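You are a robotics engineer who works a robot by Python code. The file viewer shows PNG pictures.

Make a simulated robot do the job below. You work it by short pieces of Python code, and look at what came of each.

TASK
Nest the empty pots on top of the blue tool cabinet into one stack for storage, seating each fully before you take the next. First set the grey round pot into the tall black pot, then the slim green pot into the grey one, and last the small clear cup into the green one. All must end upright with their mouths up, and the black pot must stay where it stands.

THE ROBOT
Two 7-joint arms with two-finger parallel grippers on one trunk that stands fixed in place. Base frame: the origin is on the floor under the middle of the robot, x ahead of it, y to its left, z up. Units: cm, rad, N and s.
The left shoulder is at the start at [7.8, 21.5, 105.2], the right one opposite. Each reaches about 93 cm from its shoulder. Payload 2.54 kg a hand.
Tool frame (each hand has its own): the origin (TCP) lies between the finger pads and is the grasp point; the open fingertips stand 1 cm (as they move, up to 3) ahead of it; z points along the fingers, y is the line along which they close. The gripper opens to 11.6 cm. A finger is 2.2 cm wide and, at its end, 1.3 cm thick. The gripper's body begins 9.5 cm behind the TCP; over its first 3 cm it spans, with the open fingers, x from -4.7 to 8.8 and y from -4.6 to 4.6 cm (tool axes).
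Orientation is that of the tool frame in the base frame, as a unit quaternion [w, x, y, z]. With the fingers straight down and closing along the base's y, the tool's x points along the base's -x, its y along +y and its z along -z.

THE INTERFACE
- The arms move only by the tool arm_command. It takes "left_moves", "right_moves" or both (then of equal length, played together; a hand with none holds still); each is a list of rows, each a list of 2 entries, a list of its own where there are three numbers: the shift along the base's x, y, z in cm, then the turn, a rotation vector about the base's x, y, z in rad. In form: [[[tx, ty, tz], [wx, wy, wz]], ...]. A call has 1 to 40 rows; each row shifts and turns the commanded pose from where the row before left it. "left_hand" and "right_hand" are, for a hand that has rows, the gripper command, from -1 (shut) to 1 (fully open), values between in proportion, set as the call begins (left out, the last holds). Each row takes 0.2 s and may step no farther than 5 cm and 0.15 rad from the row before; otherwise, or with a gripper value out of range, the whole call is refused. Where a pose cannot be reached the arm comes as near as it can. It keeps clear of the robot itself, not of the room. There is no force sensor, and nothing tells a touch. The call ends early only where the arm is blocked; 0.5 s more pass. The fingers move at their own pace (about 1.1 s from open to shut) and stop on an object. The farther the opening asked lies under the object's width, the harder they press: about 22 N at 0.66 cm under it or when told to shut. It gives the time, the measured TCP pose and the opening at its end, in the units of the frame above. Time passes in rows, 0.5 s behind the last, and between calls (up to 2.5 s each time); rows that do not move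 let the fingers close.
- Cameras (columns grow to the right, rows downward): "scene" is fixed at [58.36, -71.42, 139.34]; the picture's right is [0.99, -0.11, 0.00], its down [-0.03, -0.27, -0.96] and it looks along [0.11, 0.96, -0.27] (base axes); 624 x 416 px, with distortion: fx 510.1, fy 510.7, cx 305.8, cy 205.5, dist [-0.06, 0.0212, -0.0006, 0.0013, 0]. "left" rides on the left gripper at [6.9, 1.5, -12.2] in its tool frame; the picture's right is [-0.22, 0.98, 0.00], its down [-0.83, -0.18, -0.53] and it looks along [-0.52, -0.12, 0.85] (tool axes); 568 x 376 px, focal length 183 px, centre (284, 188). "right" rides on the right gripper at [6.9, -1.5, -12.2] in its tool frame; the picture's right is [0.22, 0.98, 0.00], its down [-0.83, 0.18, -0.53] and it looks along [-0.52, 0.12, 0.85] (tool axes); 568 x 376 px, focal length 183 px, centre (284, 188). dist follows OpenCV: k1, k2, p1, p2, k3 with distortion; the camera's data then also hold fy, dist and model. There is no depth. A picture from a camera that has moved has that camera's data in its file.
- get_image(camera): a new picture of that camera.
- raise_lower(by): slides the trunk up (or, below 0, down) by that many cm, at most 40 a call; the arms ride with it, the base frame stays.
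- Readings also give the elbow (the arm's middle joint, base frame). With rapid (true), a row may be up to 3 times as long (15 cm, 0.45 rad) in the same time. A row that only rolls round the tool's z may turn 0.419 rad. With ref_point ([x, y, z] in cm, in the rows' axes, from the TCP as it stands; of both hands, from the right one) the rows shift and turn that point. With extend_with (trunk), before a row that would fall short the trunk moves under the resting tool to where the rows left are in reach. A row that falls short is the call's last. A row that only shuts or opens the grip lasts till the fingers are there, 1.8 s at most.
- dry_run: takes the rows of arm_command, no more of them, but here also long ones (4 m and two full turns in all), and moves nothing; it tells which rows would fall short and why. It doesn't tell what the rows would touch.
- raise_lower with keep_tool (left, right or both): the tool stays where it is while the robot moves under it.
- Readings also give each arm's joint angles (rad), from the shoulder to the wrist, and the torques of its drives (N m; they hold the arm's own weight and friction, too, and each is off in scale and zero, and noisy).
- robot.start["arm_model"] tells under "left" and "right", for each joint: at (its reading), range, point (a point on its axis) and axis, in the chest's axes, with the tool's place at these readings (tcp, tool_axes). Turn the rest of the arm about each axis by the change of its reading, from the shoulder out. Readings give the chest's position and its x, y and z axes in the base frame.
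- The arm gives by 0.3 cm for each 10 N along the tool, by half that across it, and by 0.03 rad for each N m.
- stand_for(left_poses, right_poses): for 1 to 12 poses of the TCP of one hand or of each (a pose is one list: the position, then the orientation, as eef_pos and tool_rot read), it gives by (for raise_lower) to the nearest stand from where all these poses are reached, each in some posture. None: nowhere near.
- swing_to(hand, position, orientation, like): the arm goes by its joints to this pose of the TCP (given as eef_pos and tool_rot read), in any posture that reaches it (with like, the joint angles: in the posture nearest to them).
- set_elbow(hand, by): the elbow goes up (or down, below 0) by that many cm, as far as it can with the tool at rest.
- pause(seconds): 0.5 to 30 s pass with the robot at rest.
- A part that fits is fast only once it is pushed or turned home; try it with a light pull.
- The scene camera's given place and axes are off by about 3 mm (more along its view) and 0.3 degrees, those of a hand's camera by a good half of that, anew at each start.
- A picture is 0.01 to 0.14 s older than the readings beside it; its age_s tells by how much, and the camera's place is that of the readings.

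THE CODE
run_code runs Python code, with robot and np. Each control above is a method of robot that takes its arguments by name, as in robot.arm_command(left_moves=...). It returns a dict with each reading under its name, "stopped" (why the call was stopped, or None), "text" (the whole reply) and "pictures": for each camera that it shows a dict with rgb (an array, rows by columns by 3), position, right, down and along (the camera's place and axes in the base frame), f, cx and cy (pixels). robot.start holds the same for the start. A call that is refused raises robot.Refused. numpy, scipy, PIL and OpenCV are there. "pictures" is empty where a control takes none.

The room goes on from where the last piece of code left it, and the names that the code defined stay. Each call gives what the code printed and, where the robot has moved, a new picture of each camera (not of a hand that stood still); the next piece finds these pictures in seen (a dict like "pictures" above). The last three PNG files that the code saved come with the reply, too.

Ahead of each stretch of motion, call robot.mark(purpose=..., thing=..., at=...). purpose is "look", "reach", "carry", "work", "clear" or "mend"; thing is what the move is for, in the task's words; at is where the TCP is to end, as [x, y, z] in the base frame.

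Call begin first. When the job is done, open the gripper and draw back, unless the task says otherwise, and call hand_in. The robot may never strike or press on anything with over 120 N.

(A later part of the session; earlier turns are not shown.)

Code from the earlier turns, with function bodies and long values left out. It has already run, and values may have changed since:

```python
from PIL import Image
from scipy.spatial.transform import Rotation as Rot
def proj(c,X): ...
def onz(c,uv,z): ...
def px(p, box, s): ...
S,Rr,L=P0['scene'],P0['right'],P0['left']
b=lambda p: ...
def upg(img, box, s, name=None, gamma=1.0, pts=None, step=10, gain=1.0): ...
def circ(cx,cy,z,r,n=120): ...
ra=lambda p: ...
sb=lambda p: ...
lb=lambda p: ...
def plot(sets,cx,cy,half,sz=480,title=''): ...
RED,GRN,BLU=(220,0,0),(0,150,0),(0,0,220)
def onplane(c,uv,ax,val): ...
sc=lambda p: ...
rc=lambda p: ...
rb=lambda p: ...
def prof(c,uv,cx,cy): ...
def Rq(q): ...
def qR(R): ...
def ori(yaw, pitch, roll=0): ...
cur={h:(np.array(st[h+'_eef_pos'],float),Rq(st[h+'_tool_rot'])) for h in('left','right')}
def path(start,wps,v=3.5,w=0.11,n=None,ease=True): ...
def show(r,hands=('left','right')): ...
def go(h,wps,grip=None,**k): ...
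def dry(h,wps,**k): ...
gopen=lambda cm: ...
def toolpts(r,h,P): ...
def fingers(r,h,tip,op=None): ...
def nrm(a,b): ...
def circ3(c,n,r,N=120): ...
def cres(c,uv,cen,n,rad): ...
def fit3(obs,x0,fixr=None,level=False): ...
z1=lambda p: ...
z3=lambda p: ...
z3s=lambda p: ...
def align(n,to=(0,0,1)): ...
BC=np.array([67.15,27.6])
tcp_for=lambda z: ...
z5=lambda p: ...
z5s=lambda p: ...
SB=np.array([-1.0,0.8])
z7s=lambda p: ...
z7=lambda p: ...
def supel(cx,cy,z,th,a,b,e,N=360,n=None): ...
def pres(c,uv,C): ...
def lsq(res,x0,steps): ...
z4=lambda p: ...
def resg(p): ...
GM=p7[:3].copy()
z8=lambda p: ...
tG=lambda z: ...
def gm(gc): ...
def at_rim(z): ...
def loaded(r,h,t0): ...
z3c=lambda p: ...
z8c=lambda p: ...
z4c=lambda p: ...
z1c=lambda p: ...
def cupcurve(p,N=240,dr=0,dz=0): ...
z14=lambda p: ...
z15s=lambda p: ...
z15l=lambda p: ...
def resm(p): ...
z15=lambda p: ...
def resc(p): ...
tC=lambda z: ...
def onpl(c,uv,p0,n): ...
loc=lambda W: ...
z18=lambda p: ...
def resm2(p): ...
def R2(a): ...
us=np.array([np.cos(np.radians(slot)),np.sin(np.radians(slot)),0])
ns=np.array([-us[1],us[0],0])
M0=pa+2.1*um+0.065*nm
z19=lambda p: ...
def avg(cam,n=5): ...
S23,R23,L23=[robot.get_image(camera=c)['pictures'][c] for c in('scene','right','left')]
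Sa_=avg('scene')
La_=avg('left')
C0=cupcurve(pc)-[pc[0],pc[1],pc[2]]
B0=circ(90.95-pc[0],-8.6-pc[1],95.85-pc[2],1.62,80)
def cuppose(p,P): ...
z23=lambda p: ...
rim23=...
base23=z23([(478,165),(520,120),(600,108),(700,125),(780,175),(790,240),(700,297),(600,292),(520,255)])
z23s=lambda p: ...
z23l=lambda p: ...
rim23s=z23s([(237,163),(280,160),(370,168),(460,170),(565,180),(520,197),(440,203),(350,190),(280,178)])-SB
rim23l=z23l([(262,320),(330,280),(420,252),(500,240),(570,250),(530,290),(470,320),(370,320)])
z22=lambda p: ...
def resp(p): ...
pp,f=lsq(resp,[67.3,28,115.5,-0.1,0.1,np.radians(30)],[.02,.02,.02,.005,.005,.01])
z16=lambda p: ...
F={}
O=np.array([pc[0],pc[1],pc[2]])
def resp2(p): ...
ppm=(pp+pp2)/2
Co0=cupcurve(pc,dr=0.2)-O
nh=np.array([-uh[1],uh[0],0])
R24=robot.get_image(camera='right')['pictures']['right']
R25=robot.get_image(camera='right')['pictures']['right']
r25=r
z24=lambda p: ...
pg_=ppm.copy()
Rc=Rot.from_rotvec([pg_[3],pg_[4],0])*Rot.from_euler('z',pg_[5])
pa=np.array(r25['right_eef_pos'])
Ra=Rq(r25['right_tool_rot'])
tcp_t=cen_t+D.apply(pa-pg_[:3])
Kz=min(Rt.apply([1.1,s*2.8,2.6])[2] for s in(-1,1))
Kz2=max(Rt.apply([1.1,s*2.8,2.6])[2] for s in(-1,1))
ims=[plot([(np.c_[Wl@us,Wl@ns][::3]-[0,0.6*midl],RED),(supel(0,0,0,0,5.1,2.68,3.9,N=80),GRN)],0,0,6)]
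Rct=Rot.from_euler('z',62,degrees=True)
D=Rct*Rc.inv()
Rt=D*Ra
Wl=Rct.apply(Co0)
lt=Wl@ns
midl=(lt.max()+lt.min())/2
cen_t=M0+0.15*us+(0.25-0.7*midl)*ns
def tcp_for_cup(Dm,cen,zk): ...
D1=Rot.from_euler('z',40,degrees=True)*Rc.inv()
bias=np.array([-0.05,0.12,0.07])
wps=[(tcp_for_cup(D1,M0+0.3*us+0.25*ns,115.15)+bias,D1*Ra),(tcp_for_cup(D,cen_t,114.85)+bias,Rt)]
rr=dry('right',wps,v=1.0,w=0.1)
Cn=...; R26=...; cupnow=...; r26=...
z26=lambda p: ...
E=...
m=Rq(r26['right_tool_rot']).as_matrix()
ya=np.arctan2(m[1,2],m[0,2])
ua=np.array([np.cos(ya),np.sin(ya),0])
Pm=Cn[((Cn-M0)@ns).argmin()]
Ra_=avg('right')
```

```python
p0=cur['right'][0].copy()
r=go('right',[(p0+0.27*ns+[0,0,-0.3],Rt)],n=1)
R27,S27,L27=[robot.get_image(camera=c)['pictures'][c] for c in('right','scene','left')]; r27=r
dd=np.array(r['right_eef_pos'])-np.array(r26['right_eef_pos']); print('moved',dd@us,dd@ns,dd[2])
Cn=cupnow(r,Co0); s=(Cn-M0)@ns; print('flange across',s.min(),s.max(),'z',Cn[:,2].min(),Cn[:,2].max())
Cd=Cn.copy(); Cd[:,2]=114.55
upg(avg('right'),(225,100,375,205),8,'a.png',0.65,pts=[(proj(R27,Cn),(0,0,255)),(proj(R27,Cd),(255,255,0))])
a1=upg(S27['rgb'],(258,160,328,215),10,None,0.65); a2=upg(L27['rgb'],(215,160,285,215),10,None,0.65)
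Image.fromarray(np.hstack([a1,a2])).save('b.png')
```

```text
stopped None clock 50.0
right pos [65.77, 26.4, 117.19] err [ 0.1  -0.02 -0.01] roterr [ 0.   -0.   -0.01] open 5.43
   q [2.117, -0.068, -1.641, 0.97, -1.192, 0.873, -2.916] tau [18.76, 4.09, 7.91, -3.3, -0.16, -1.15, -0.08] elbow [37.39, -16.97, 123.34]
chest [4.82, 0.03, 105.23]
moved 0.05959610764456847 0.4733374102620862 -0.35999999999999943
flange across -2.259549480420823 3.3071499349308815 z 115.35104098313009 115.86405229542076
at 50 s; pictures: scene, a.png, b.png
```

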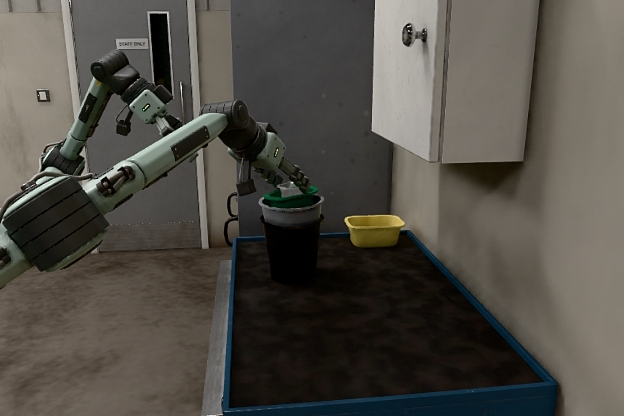

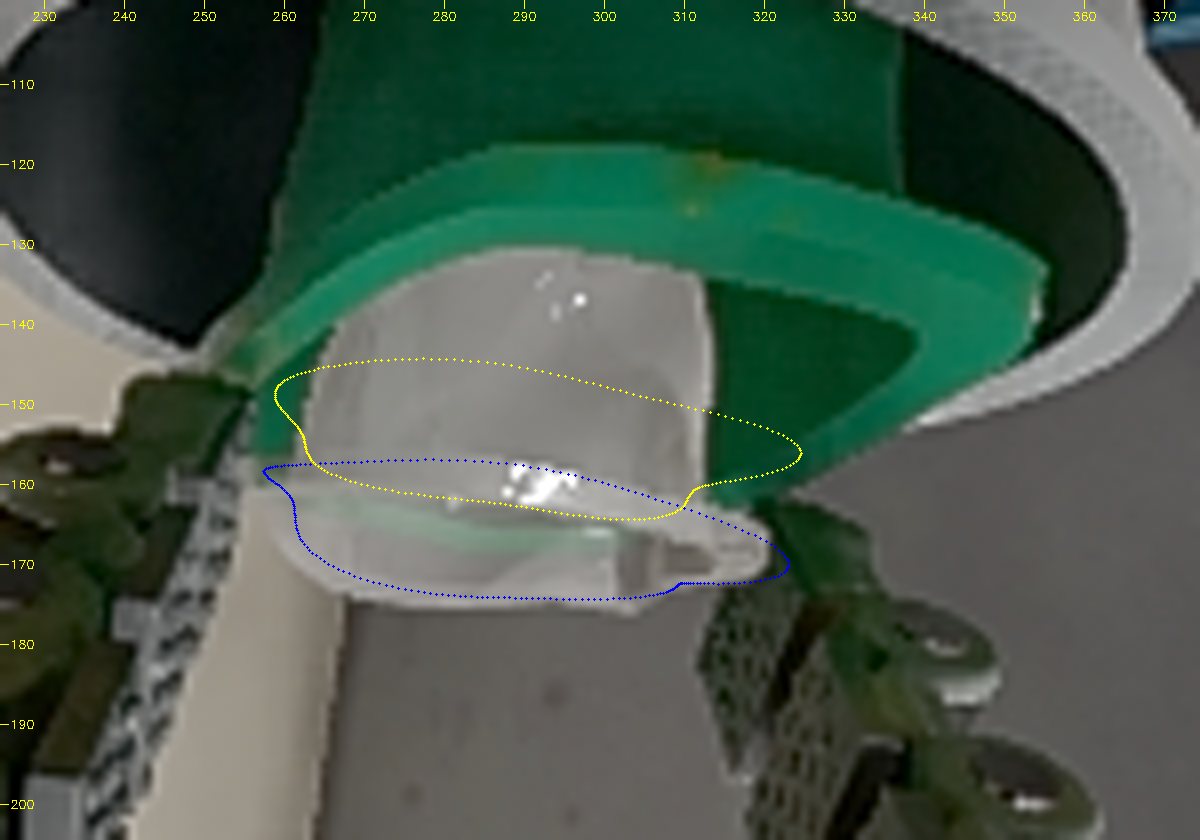

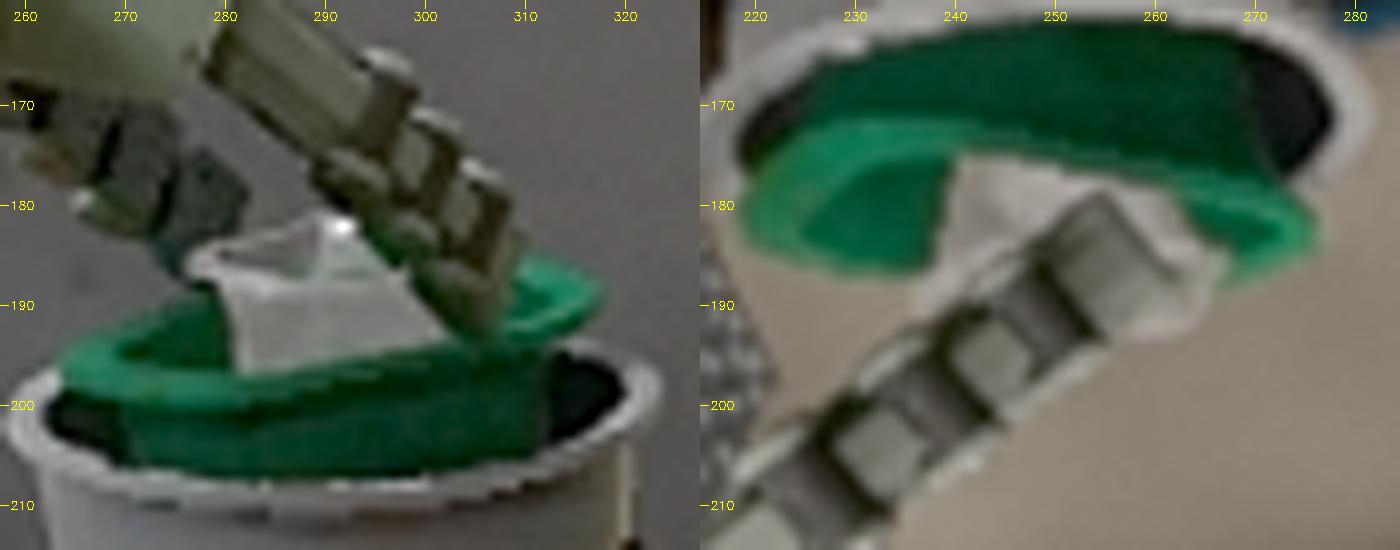

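```python
robot.mark(purpose='clear',thing='small clear cup',at=[56.0,10.0,125.0])
r=robot.arm_command(right_moves=[[[0,0,0],[0,0,0]]],right_hand=gopen(8.0)); show(r,('right',))
R28,S28,L28=[robot.get_image(camera=c)['pictures'][c] for c in('right','scene','left')]; r28=r
upg(avg('right'),(225,100,375,205),8,'a.png',0.65)
a1=upg(avg('scene'),(258,160,328,215),10,None,0.65); a2=upg(avg('left'),(215,160,285,215),10,None,0.65)
Image.fromarray(np.hstack([a1,a2])).save('b.png')
```

```text
stopped None clock 50.9
right pos [65.76, 26.45, 117.2] err [ 0.09  0.03 -0.  ] roterr [ 0.   -0.   -0.01] open 8.0
   q [2.117, -0.07, -1.641, 0.969, -1.194, 0.873, -2.916] tau [18.64, 4.46, 7.65, -3.16, -0.25, -1.14, -0.07] elbow [37.39, -16.97, 123.34]
chest [4.82, 0.04, 105.23]
at 51 s; pictures: scene, right, a.png, b.png
```

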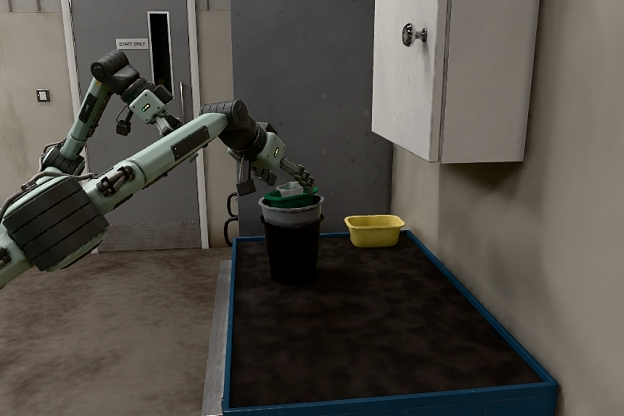

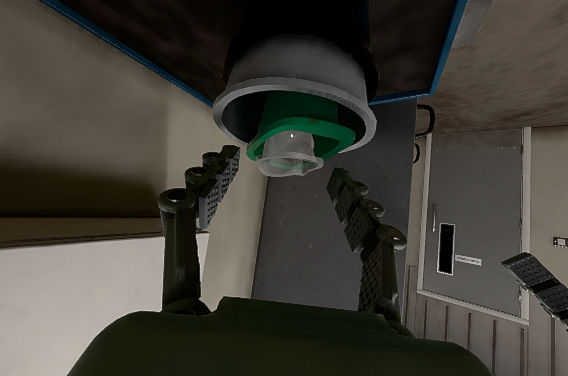

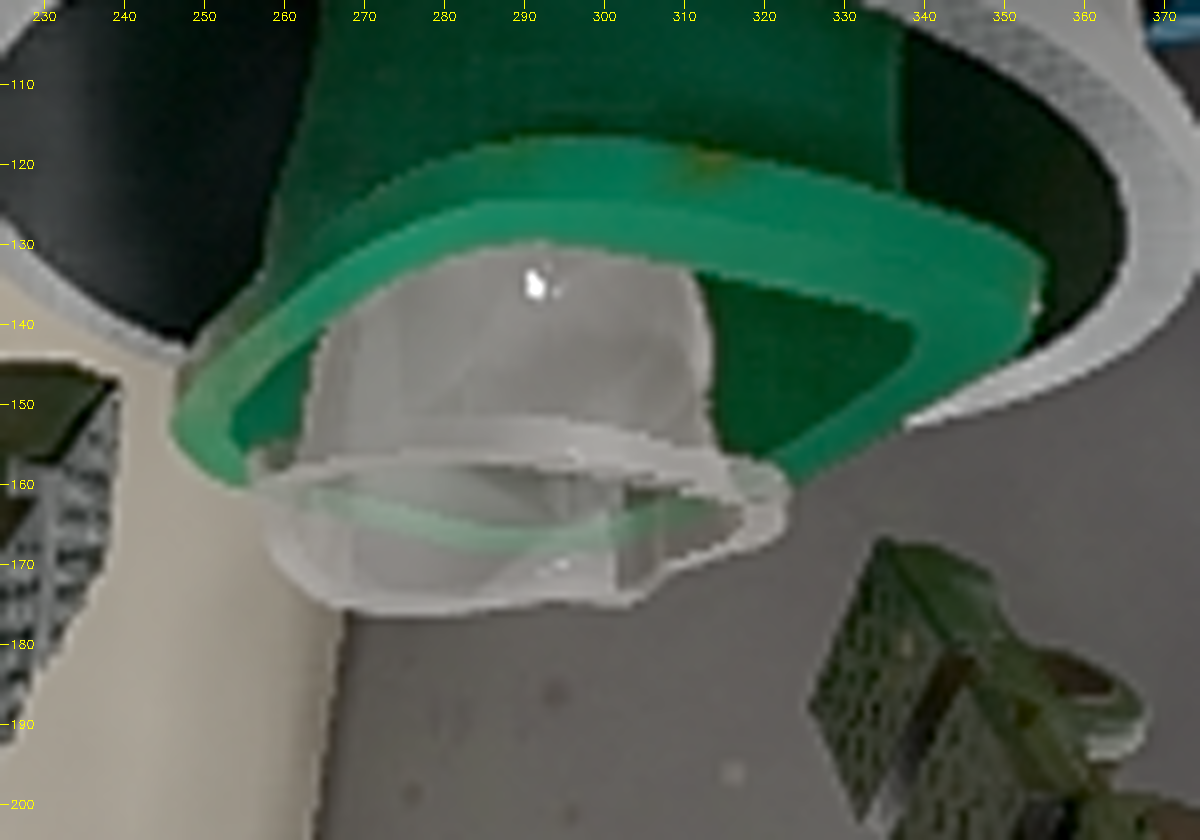

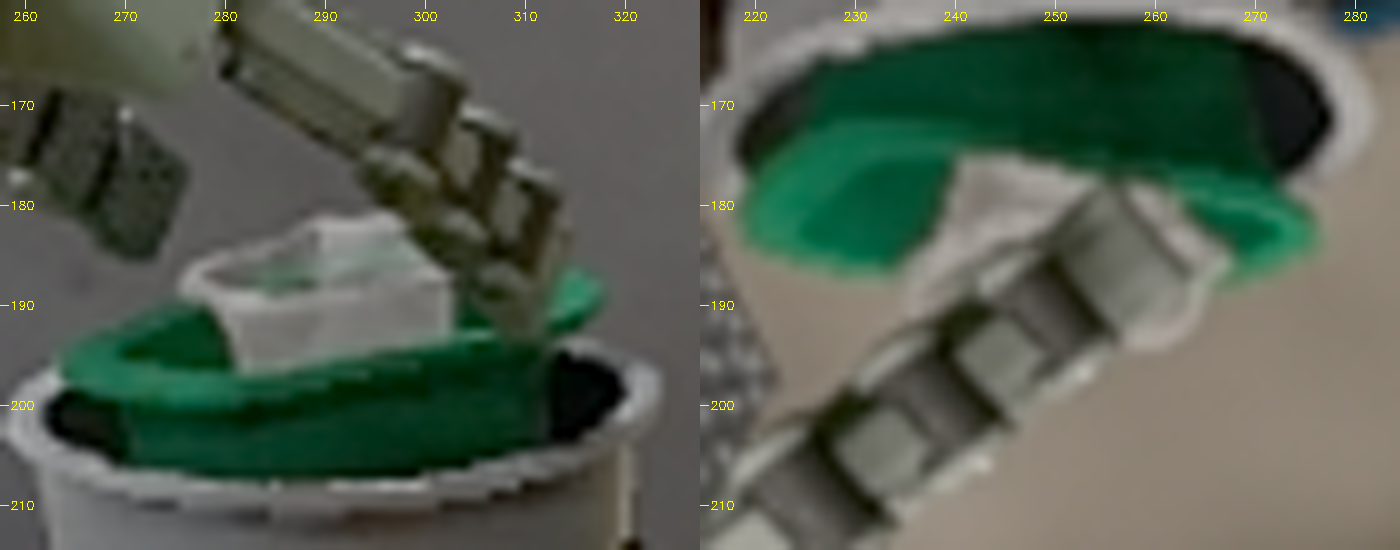

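```python
rim27=z26([(262,470),(330,470),(430,468),(530,478),(620,498),(700,520),(755,545),(730,572),(670,585),(628,603),(540,597),(420,597),(330,585),(285,545)])
rim28=z26([(262,478),(330,462),(430,450),(530,447),(620,456),(700,478),(770,505),(745,538),(680,560),(628,597),(540,597),(420,606),(335,597),(280,555)])
z28s=lambda p:px(p,(258,160),10)
rim27s=z28s([(192,262),(230,244),(290,230),(335,217),(225,273),(290,278),(370,270)])-SB+[0,-1]
rim28s=z28s([(185,282),(220,260),(280,244),(325,225),(385,218),(220,294),(290,299),(370,286),(440,278)])-SB+[0,-1]
def fitcup(obs,x0,fixyaw=None):
    def res(p):
        Cw=cuppose(p,C0); out=np.concatenate([pres(c,uv,Cw) for c,uv in obs])
        return np.r_[out,(p[5]-fixyaw)*60] if fixyaw is not None else out
    p,f=lsq(res,x0,[.02,.02,.02,.005,.005,.01]); ax=Rot.from_rotvec([p[3],p[4],0]).apply([0,0,1])
    print(p[:3],'yaw',np.degrees(p[5]).round(1),'lean along, across',np.degrees(ax@us).round(1),np.degrees(ax@ns).round(1),'rms',np.sqrt(np.mean(f**2)).round(2)); return p
x0=[67.2,28.3,115.6,0.001,0.001,np.radians(60)]
a_=fitcup([(R28,rim27),(S27,rim27s)],x0,np.radians(60)); b_=fitcup([(R28,rim28),(S28,rim28s)],x0,np.radians(60))
```

```text
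[ 66.81  27.88 115.93] yaw 60.2 lean along, across -1.0 1.9 rms 0.66
[ 66.88  28.09 115.77] yaw 59.9 lean along, across -6.2 5.6 rms 0.78
at 51 s; pictures: none, as the robot has not moved
```

```python
p0=cur['right'][0].copy(); u54=np.array([np.cos(np.radians(54)),np.sin(np.radians(54)),0])
r=go('right',[(p0-0.6*u54+[0,0,2.8],Rt),(p0-2.0*u54+[0,0,6.0],ori(48,50))],v=2.0,ease=False)
S29,R29,L29=[robot.get_image(camera=c)['pictures'][c] for c in('scene','right','left')]; r29=r
Ra9=avg('right'); Sa9=avg('scene'); La9=avg('left')
upg(Ra9,(245,50,365,150),10,'a.png',0.7)
a1=upg(Sa9,(258,170,328,215),11,None,0.65); a2=upg(La9,(215,163,280,208),11,None,0.65)
b1=upg(Sa_,(258,170,328,215),11,None,0.65); b2=upg(La_,(215,163,280,208),11,None,0.65)
Image.fromarray(np.vstack([np.hstack([a1,a2]),np.hstack([b1,b2])])).save('b.png')
```

```text
stopped None clock 52.2
right pos [64.51, 24.68, 123.22] err [ 0.02 -0.12  0.02] roterr [ 0. -0. -0.] open 8.0
   q [2.231, -0.115, -1.613, 0.848, -1.173, 1.042, -2.908] tau [17.16, 6.3, 6.78, -3.67, -0.37, -1.21, -0.07] elbow [35.22, -15.75, 126.09]
chest [4.83, 0.03, 105.23]
at 52 s; pictures: scene, right, a.png, b.png
```

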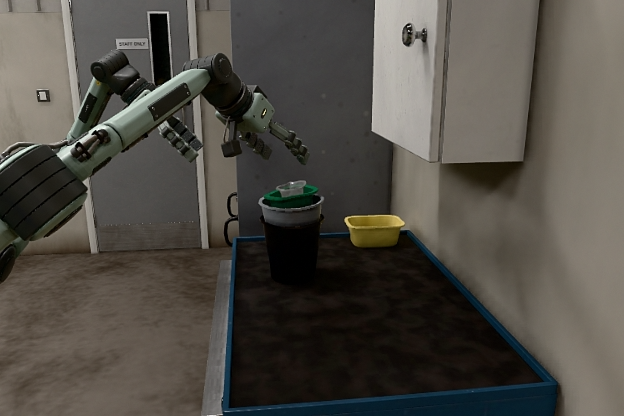

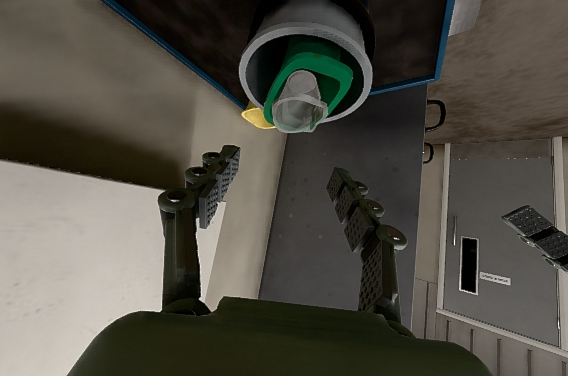

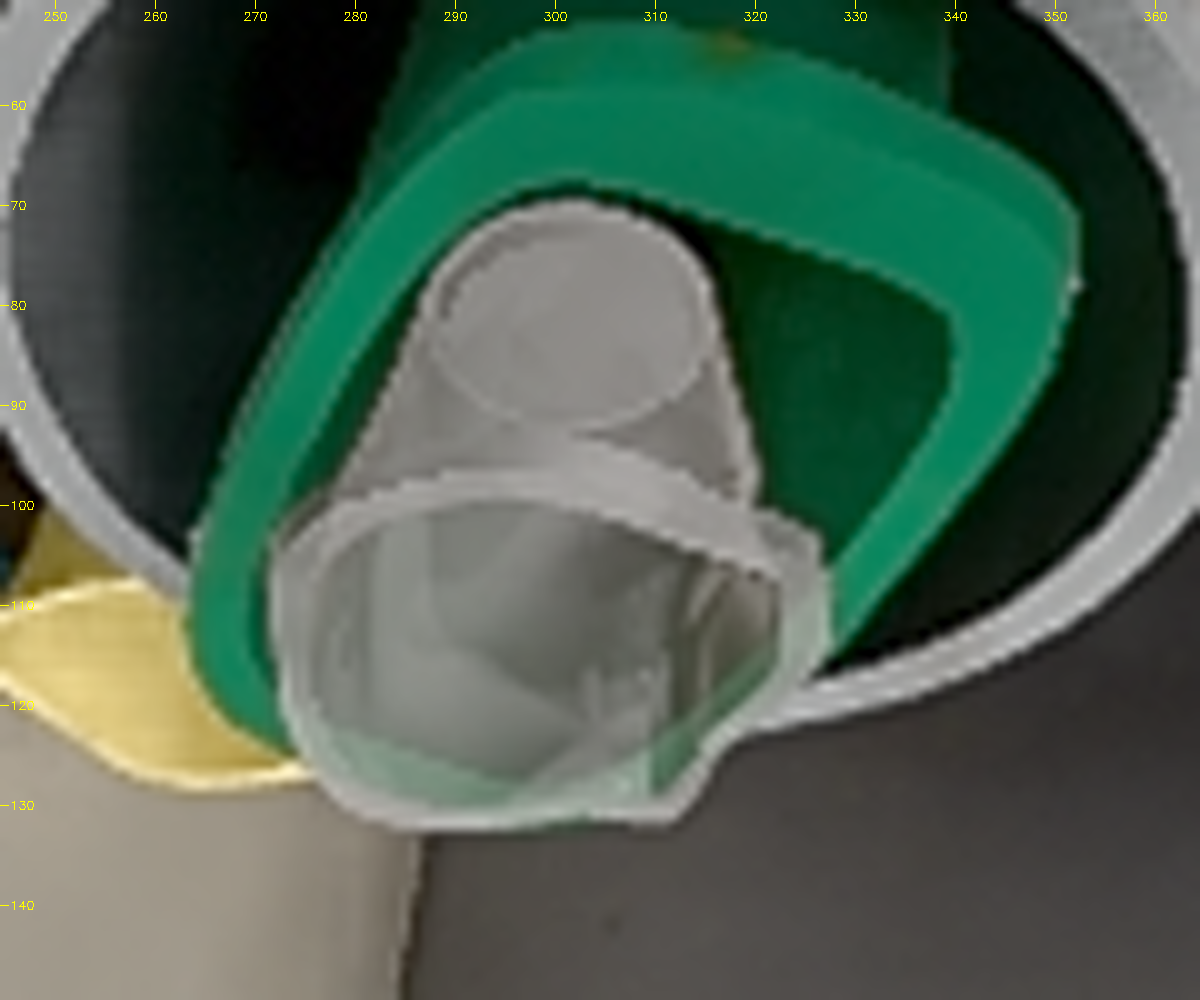

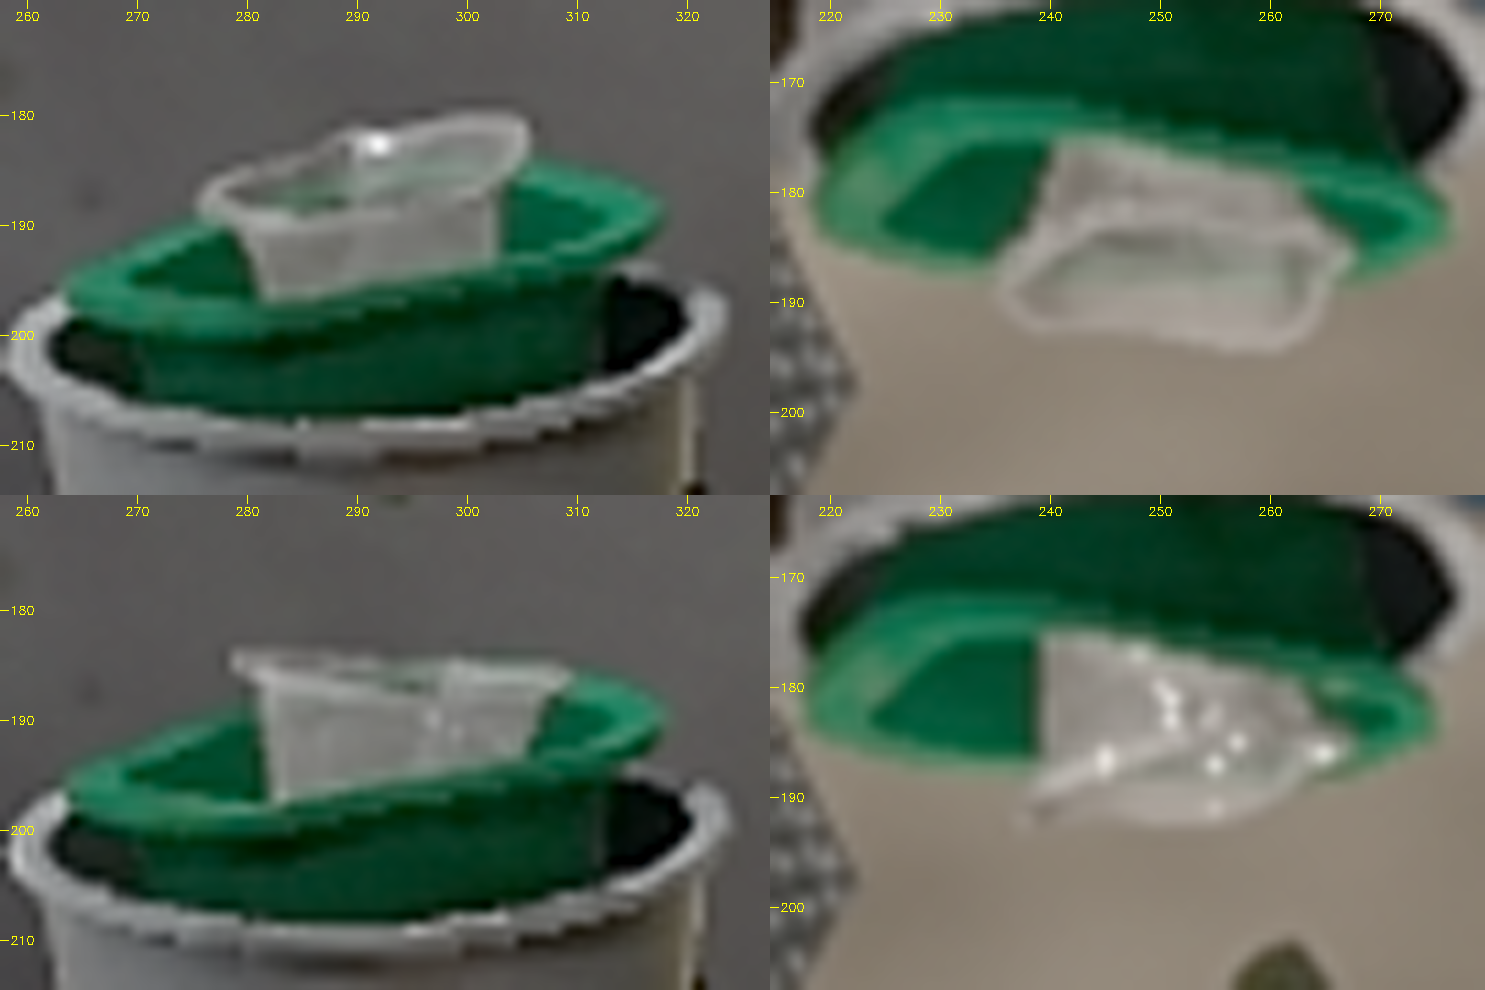

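```python
z29=lambda p:px(p,(245,50),10)
rim29=z29([(292,640),(295,570),(340,520),(420,490),(510,482),(600,492),(690,525),(790,560),(803,630),(770,690),(710,750),(670,812),(580,808),(480,818),(390,812),(325,765)])
base29=z29([(425,310),(470,238),(570,200),(660,222),(712,300),(690,375),(620,422),(540,430),(460,390)])
rim29s=z23s([(207,200),(250,178),(310,155),(355,137),(420,135),(490,122),(520,145),(490,185),(420,205),(340,218),(260,218)])-SB
rim29l=z23l([(238,290),(280,250),(330,222),(410,222),(500,235),(570,258),(545,300),(505,338),(430,332),(340,322),(270,320)])
def fitfull(Rv,rim,base,Sv,rs,Lv,rl,x0,yaw):
    def res(p):
        Cw=cuppose(p,C0); return np.r_[pres(Rv,rim,Cw),pres(Rv,base,cuppose(p,B0*[0.95,0.95,1])),pres(Sv,rs+[0,-1.0],Cw),np.array(pres(Lv,rl+[0.3,0.8],Cw))*.7,(p[5]-yaw)*40]
    p,f=lsq(res,x0,[.02,.02,.02,.005,.005,.01]); ax=Rot.from_rotvec([p[3],p[4],0]).apply([0,0,1])
    print(p[:3],'yaw',np.degrees(p[5]).round(1),'lean',np.degrees(ax@us).round(1),np.degrees(ax@ns).round(1),'total',np.degrees(np.hypot(p[3],p[4])).round(1),'base',cuppose(p,B0).mean(0),'lowest',cuppose(p,B0)[:,2].min().round(2),'rms',np.sqrt(np.mean(f**2)).round(2)); return p
q1=fitfull(R23,rim23,base23,S23,rim23s,L23,rim23l,pp,np.radians(33))
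q2=fitfull(R29,rim29,base29,S29,rim29s,L29,rim29l,b_,np.radians(60))
gi29=z29([(250,620),(262,530),(310,430),(380,310),(450,228),(520,188),(580,178),(700,213),(830,260),(920,292),(955,335),(945,400),(900,470),(835,565)])
gi29s=z23s([(125,282),(170,255),(160,297),(240,300),(350,290),(450,268),(560,245),(612,220),(570,195),(535,185)])-SB+[0,-1]
gi29l=z23l([(108,225),(150,170),(200,140),(280,133),(380,143),(500,180),(625,220),(580,238),(200,250),(140,243)])+[0.3,0.8]
def resm3(p):
    Cg=supel(*p[:4],5.1,2.68,3.9,n=nrm(p[4],p[5])); return np.r_[pres(R29,gi29,Cg),pres(S29,gi29s,Cg),pres(L29,gi29l,Cg)]
pm3,f=lsq(resm3,[67,28,114.5,0.7,0.001,0.001],[.02,.02,.02,.005,.003,.003]); print('green',pm3,np.degrees(pm3[3:]),np.sqrt(np.mean(f**2)))
upg(Ra9,(245,50,365,150),9,'a.png',0.7,pts=[(proj(R29,cuppose(q2,C0)),(255,0,0)),(proj(R29,cuppose(q2,B0*[.95,.95,1])),(255,0,0)),(proj(R29,supel(*pm3[:4],5.1,2.68,3.9,n=nrm(*pm3[4:]))),(255,255,0))])
a1=upg(Sa9,(245,170,345,295),7,None,0.55,pts=[(proj(S29,circ(*BC,108.8,6.5))+[-1.3,1],(255,0,0)),(proj(S29,circ(*GM,5.8))+SB,(255,255,0))]); a2=upg(S['rgb'],(245,170,345,295),7,None,0.55,pts=[(proj(S29,circ(*BC,108.8,6.5))+[-1.3,1],(255,0,0))])
Image.fromarray(np.hstack([a1,a2])).save('b.png')
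```

```text
[ 67.47  28.12 115.56] yaw 34.1 lean 9.1 0.7 total 9.2 base [ 66.86  27.73 111.39] lowest 111.14 rms 0.65
[ 66.76  28.24 115.62] yaw 61.2 lean -5.6 3.5 total 6.7 base [ 67.09  28.33 111.41] lowest 111.22 rms 0.66
green [ 66.83  28.19 114.33   0.68  -0.01   0.04] [38.77 -0.36  2.07] 0.7277835238142507
at 52 s; pictures: a.png, b.png
```

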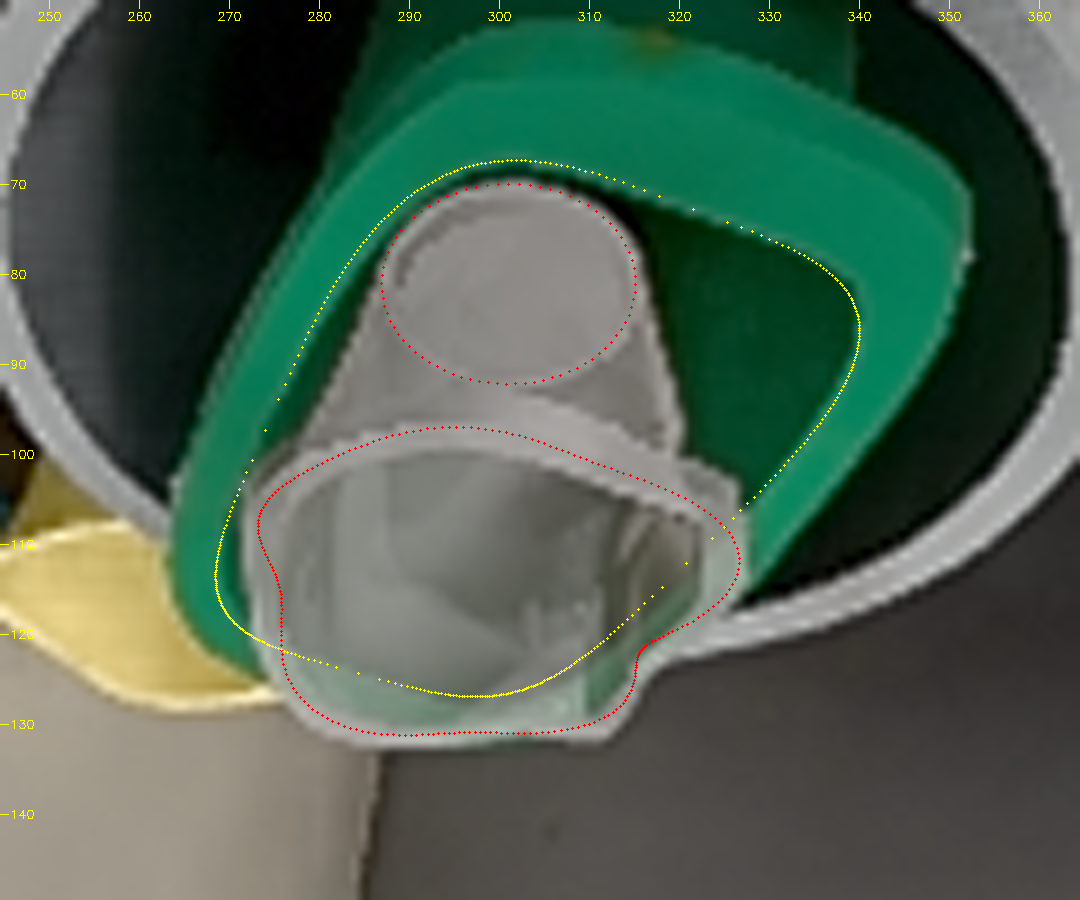

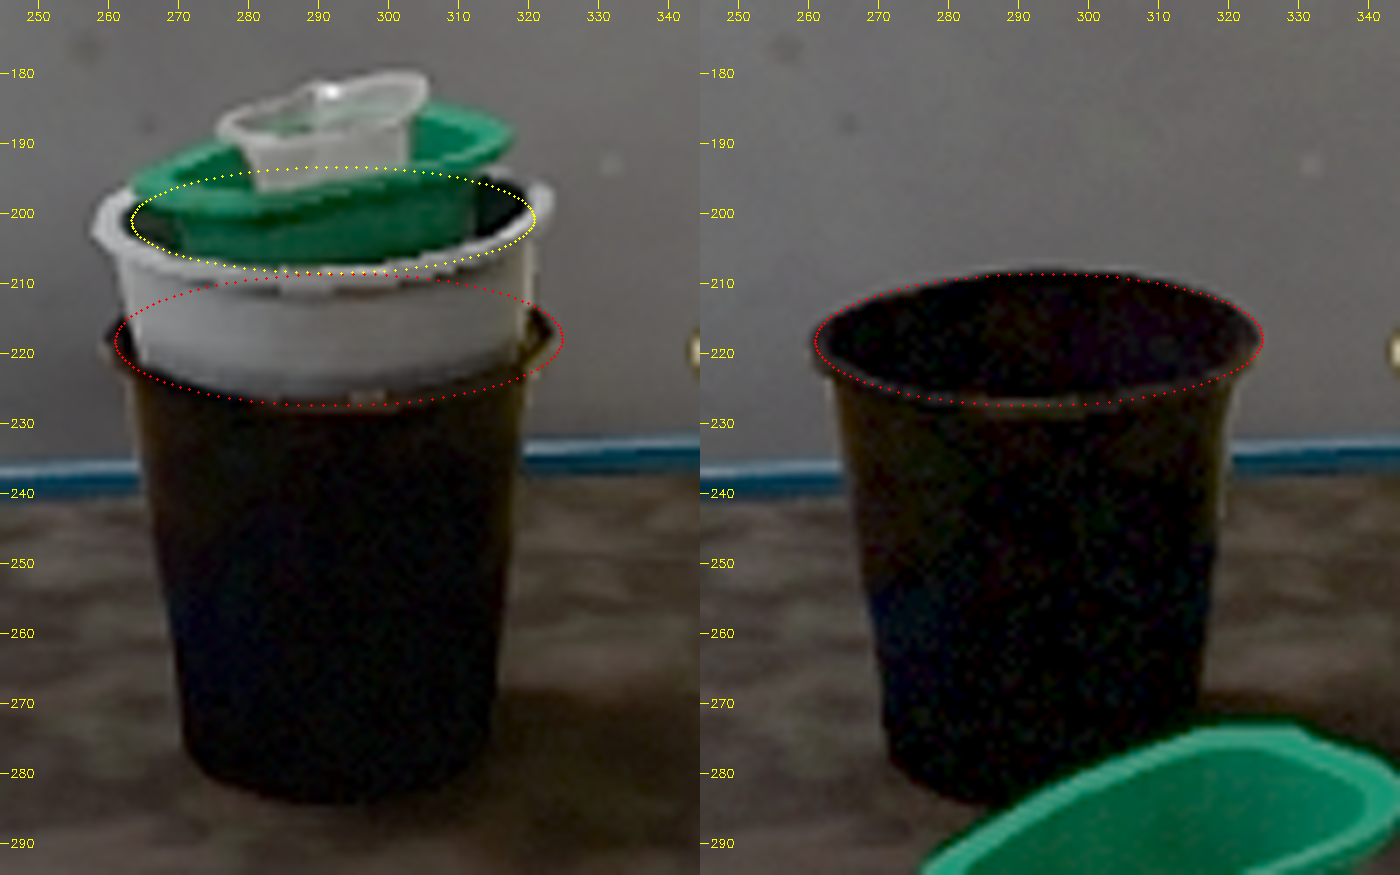

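```python
endR=np.array([52,4,126.])
robot.mark(purpose='clear',thing='small clear cup',at=[float(x) for x in endR])
wps=[(endR,ori(28,46))]
rr=dry('right',wps,v=3.5)
if 'every row is in reach' in rr['text']:
    r=go('right',wps,grip=1,v=3.5)
Sf=avg('scene'); Lf=avg('left')
a1=upg(Sf,(245,170,415,295),5,None,0.6); a2=upg(Lf,(195,85,320,210),5,None,0.6)
Image.fromarray(np.hstack([a1,a2])).save('a.png')
print('change in the stack area',np.abs(Sf-Sa9)[178:215,258:326].mean())
```

```text
9 every row is in reach
stopped None clock 54.4
right pos [52.12, 3.82, 125.96] err [ 0.12 -0.18 -0.04] roterr [-0. -0.  0.] open 11.6
   q [2.592, 0.438, -1.728, 1.621, -1.173, 1.21, -2.37] tau [11.65, 0.9, 6.7, -5.82, -0.78, -0.58, -0.11] elbow [25.12, -34.39, 132.97]
chest [4.73, 0.01, 105.28]
change in the stack area 1.7231584525702173
at 54 s; pictures: scene, right, a.png
```

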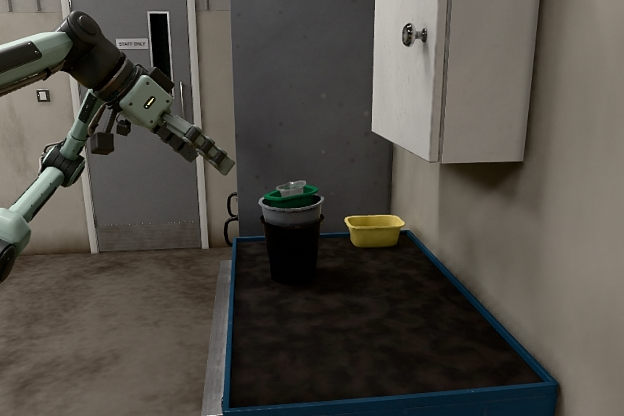

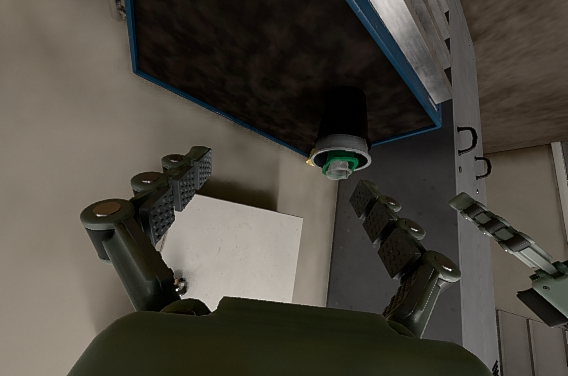

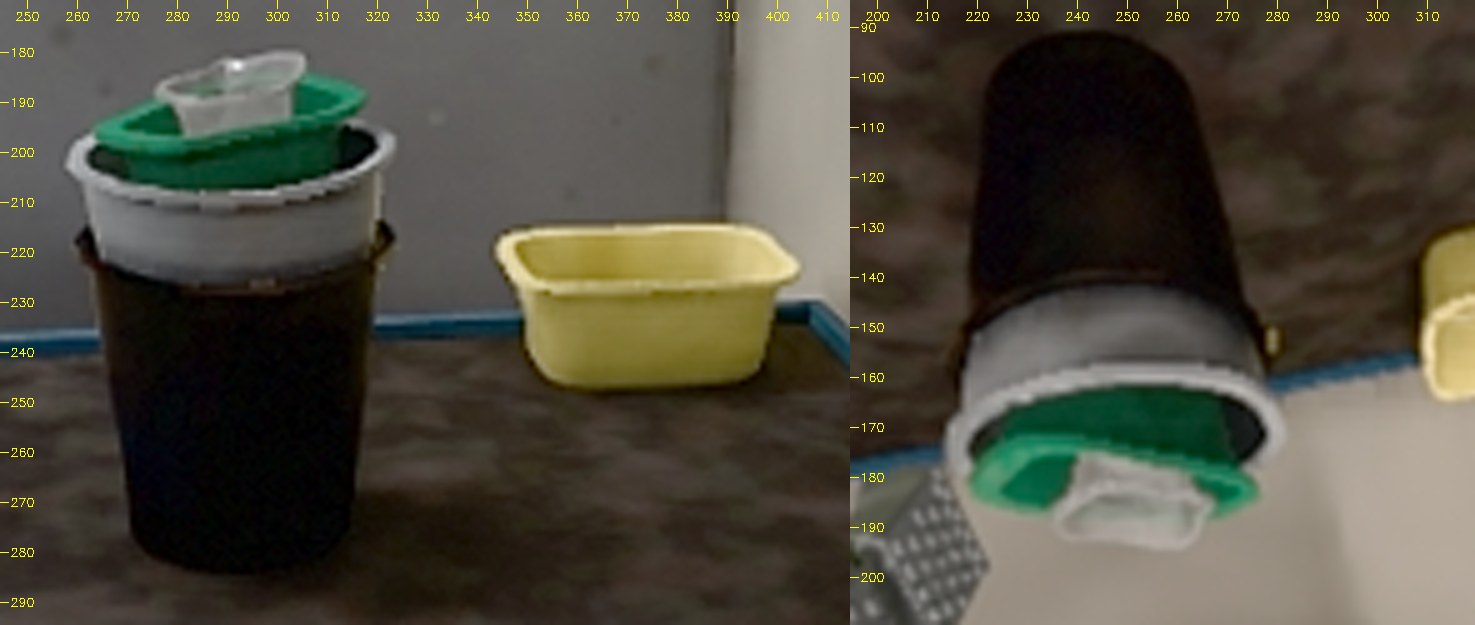

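Request:
hand_in()

```text
Handed in.
```

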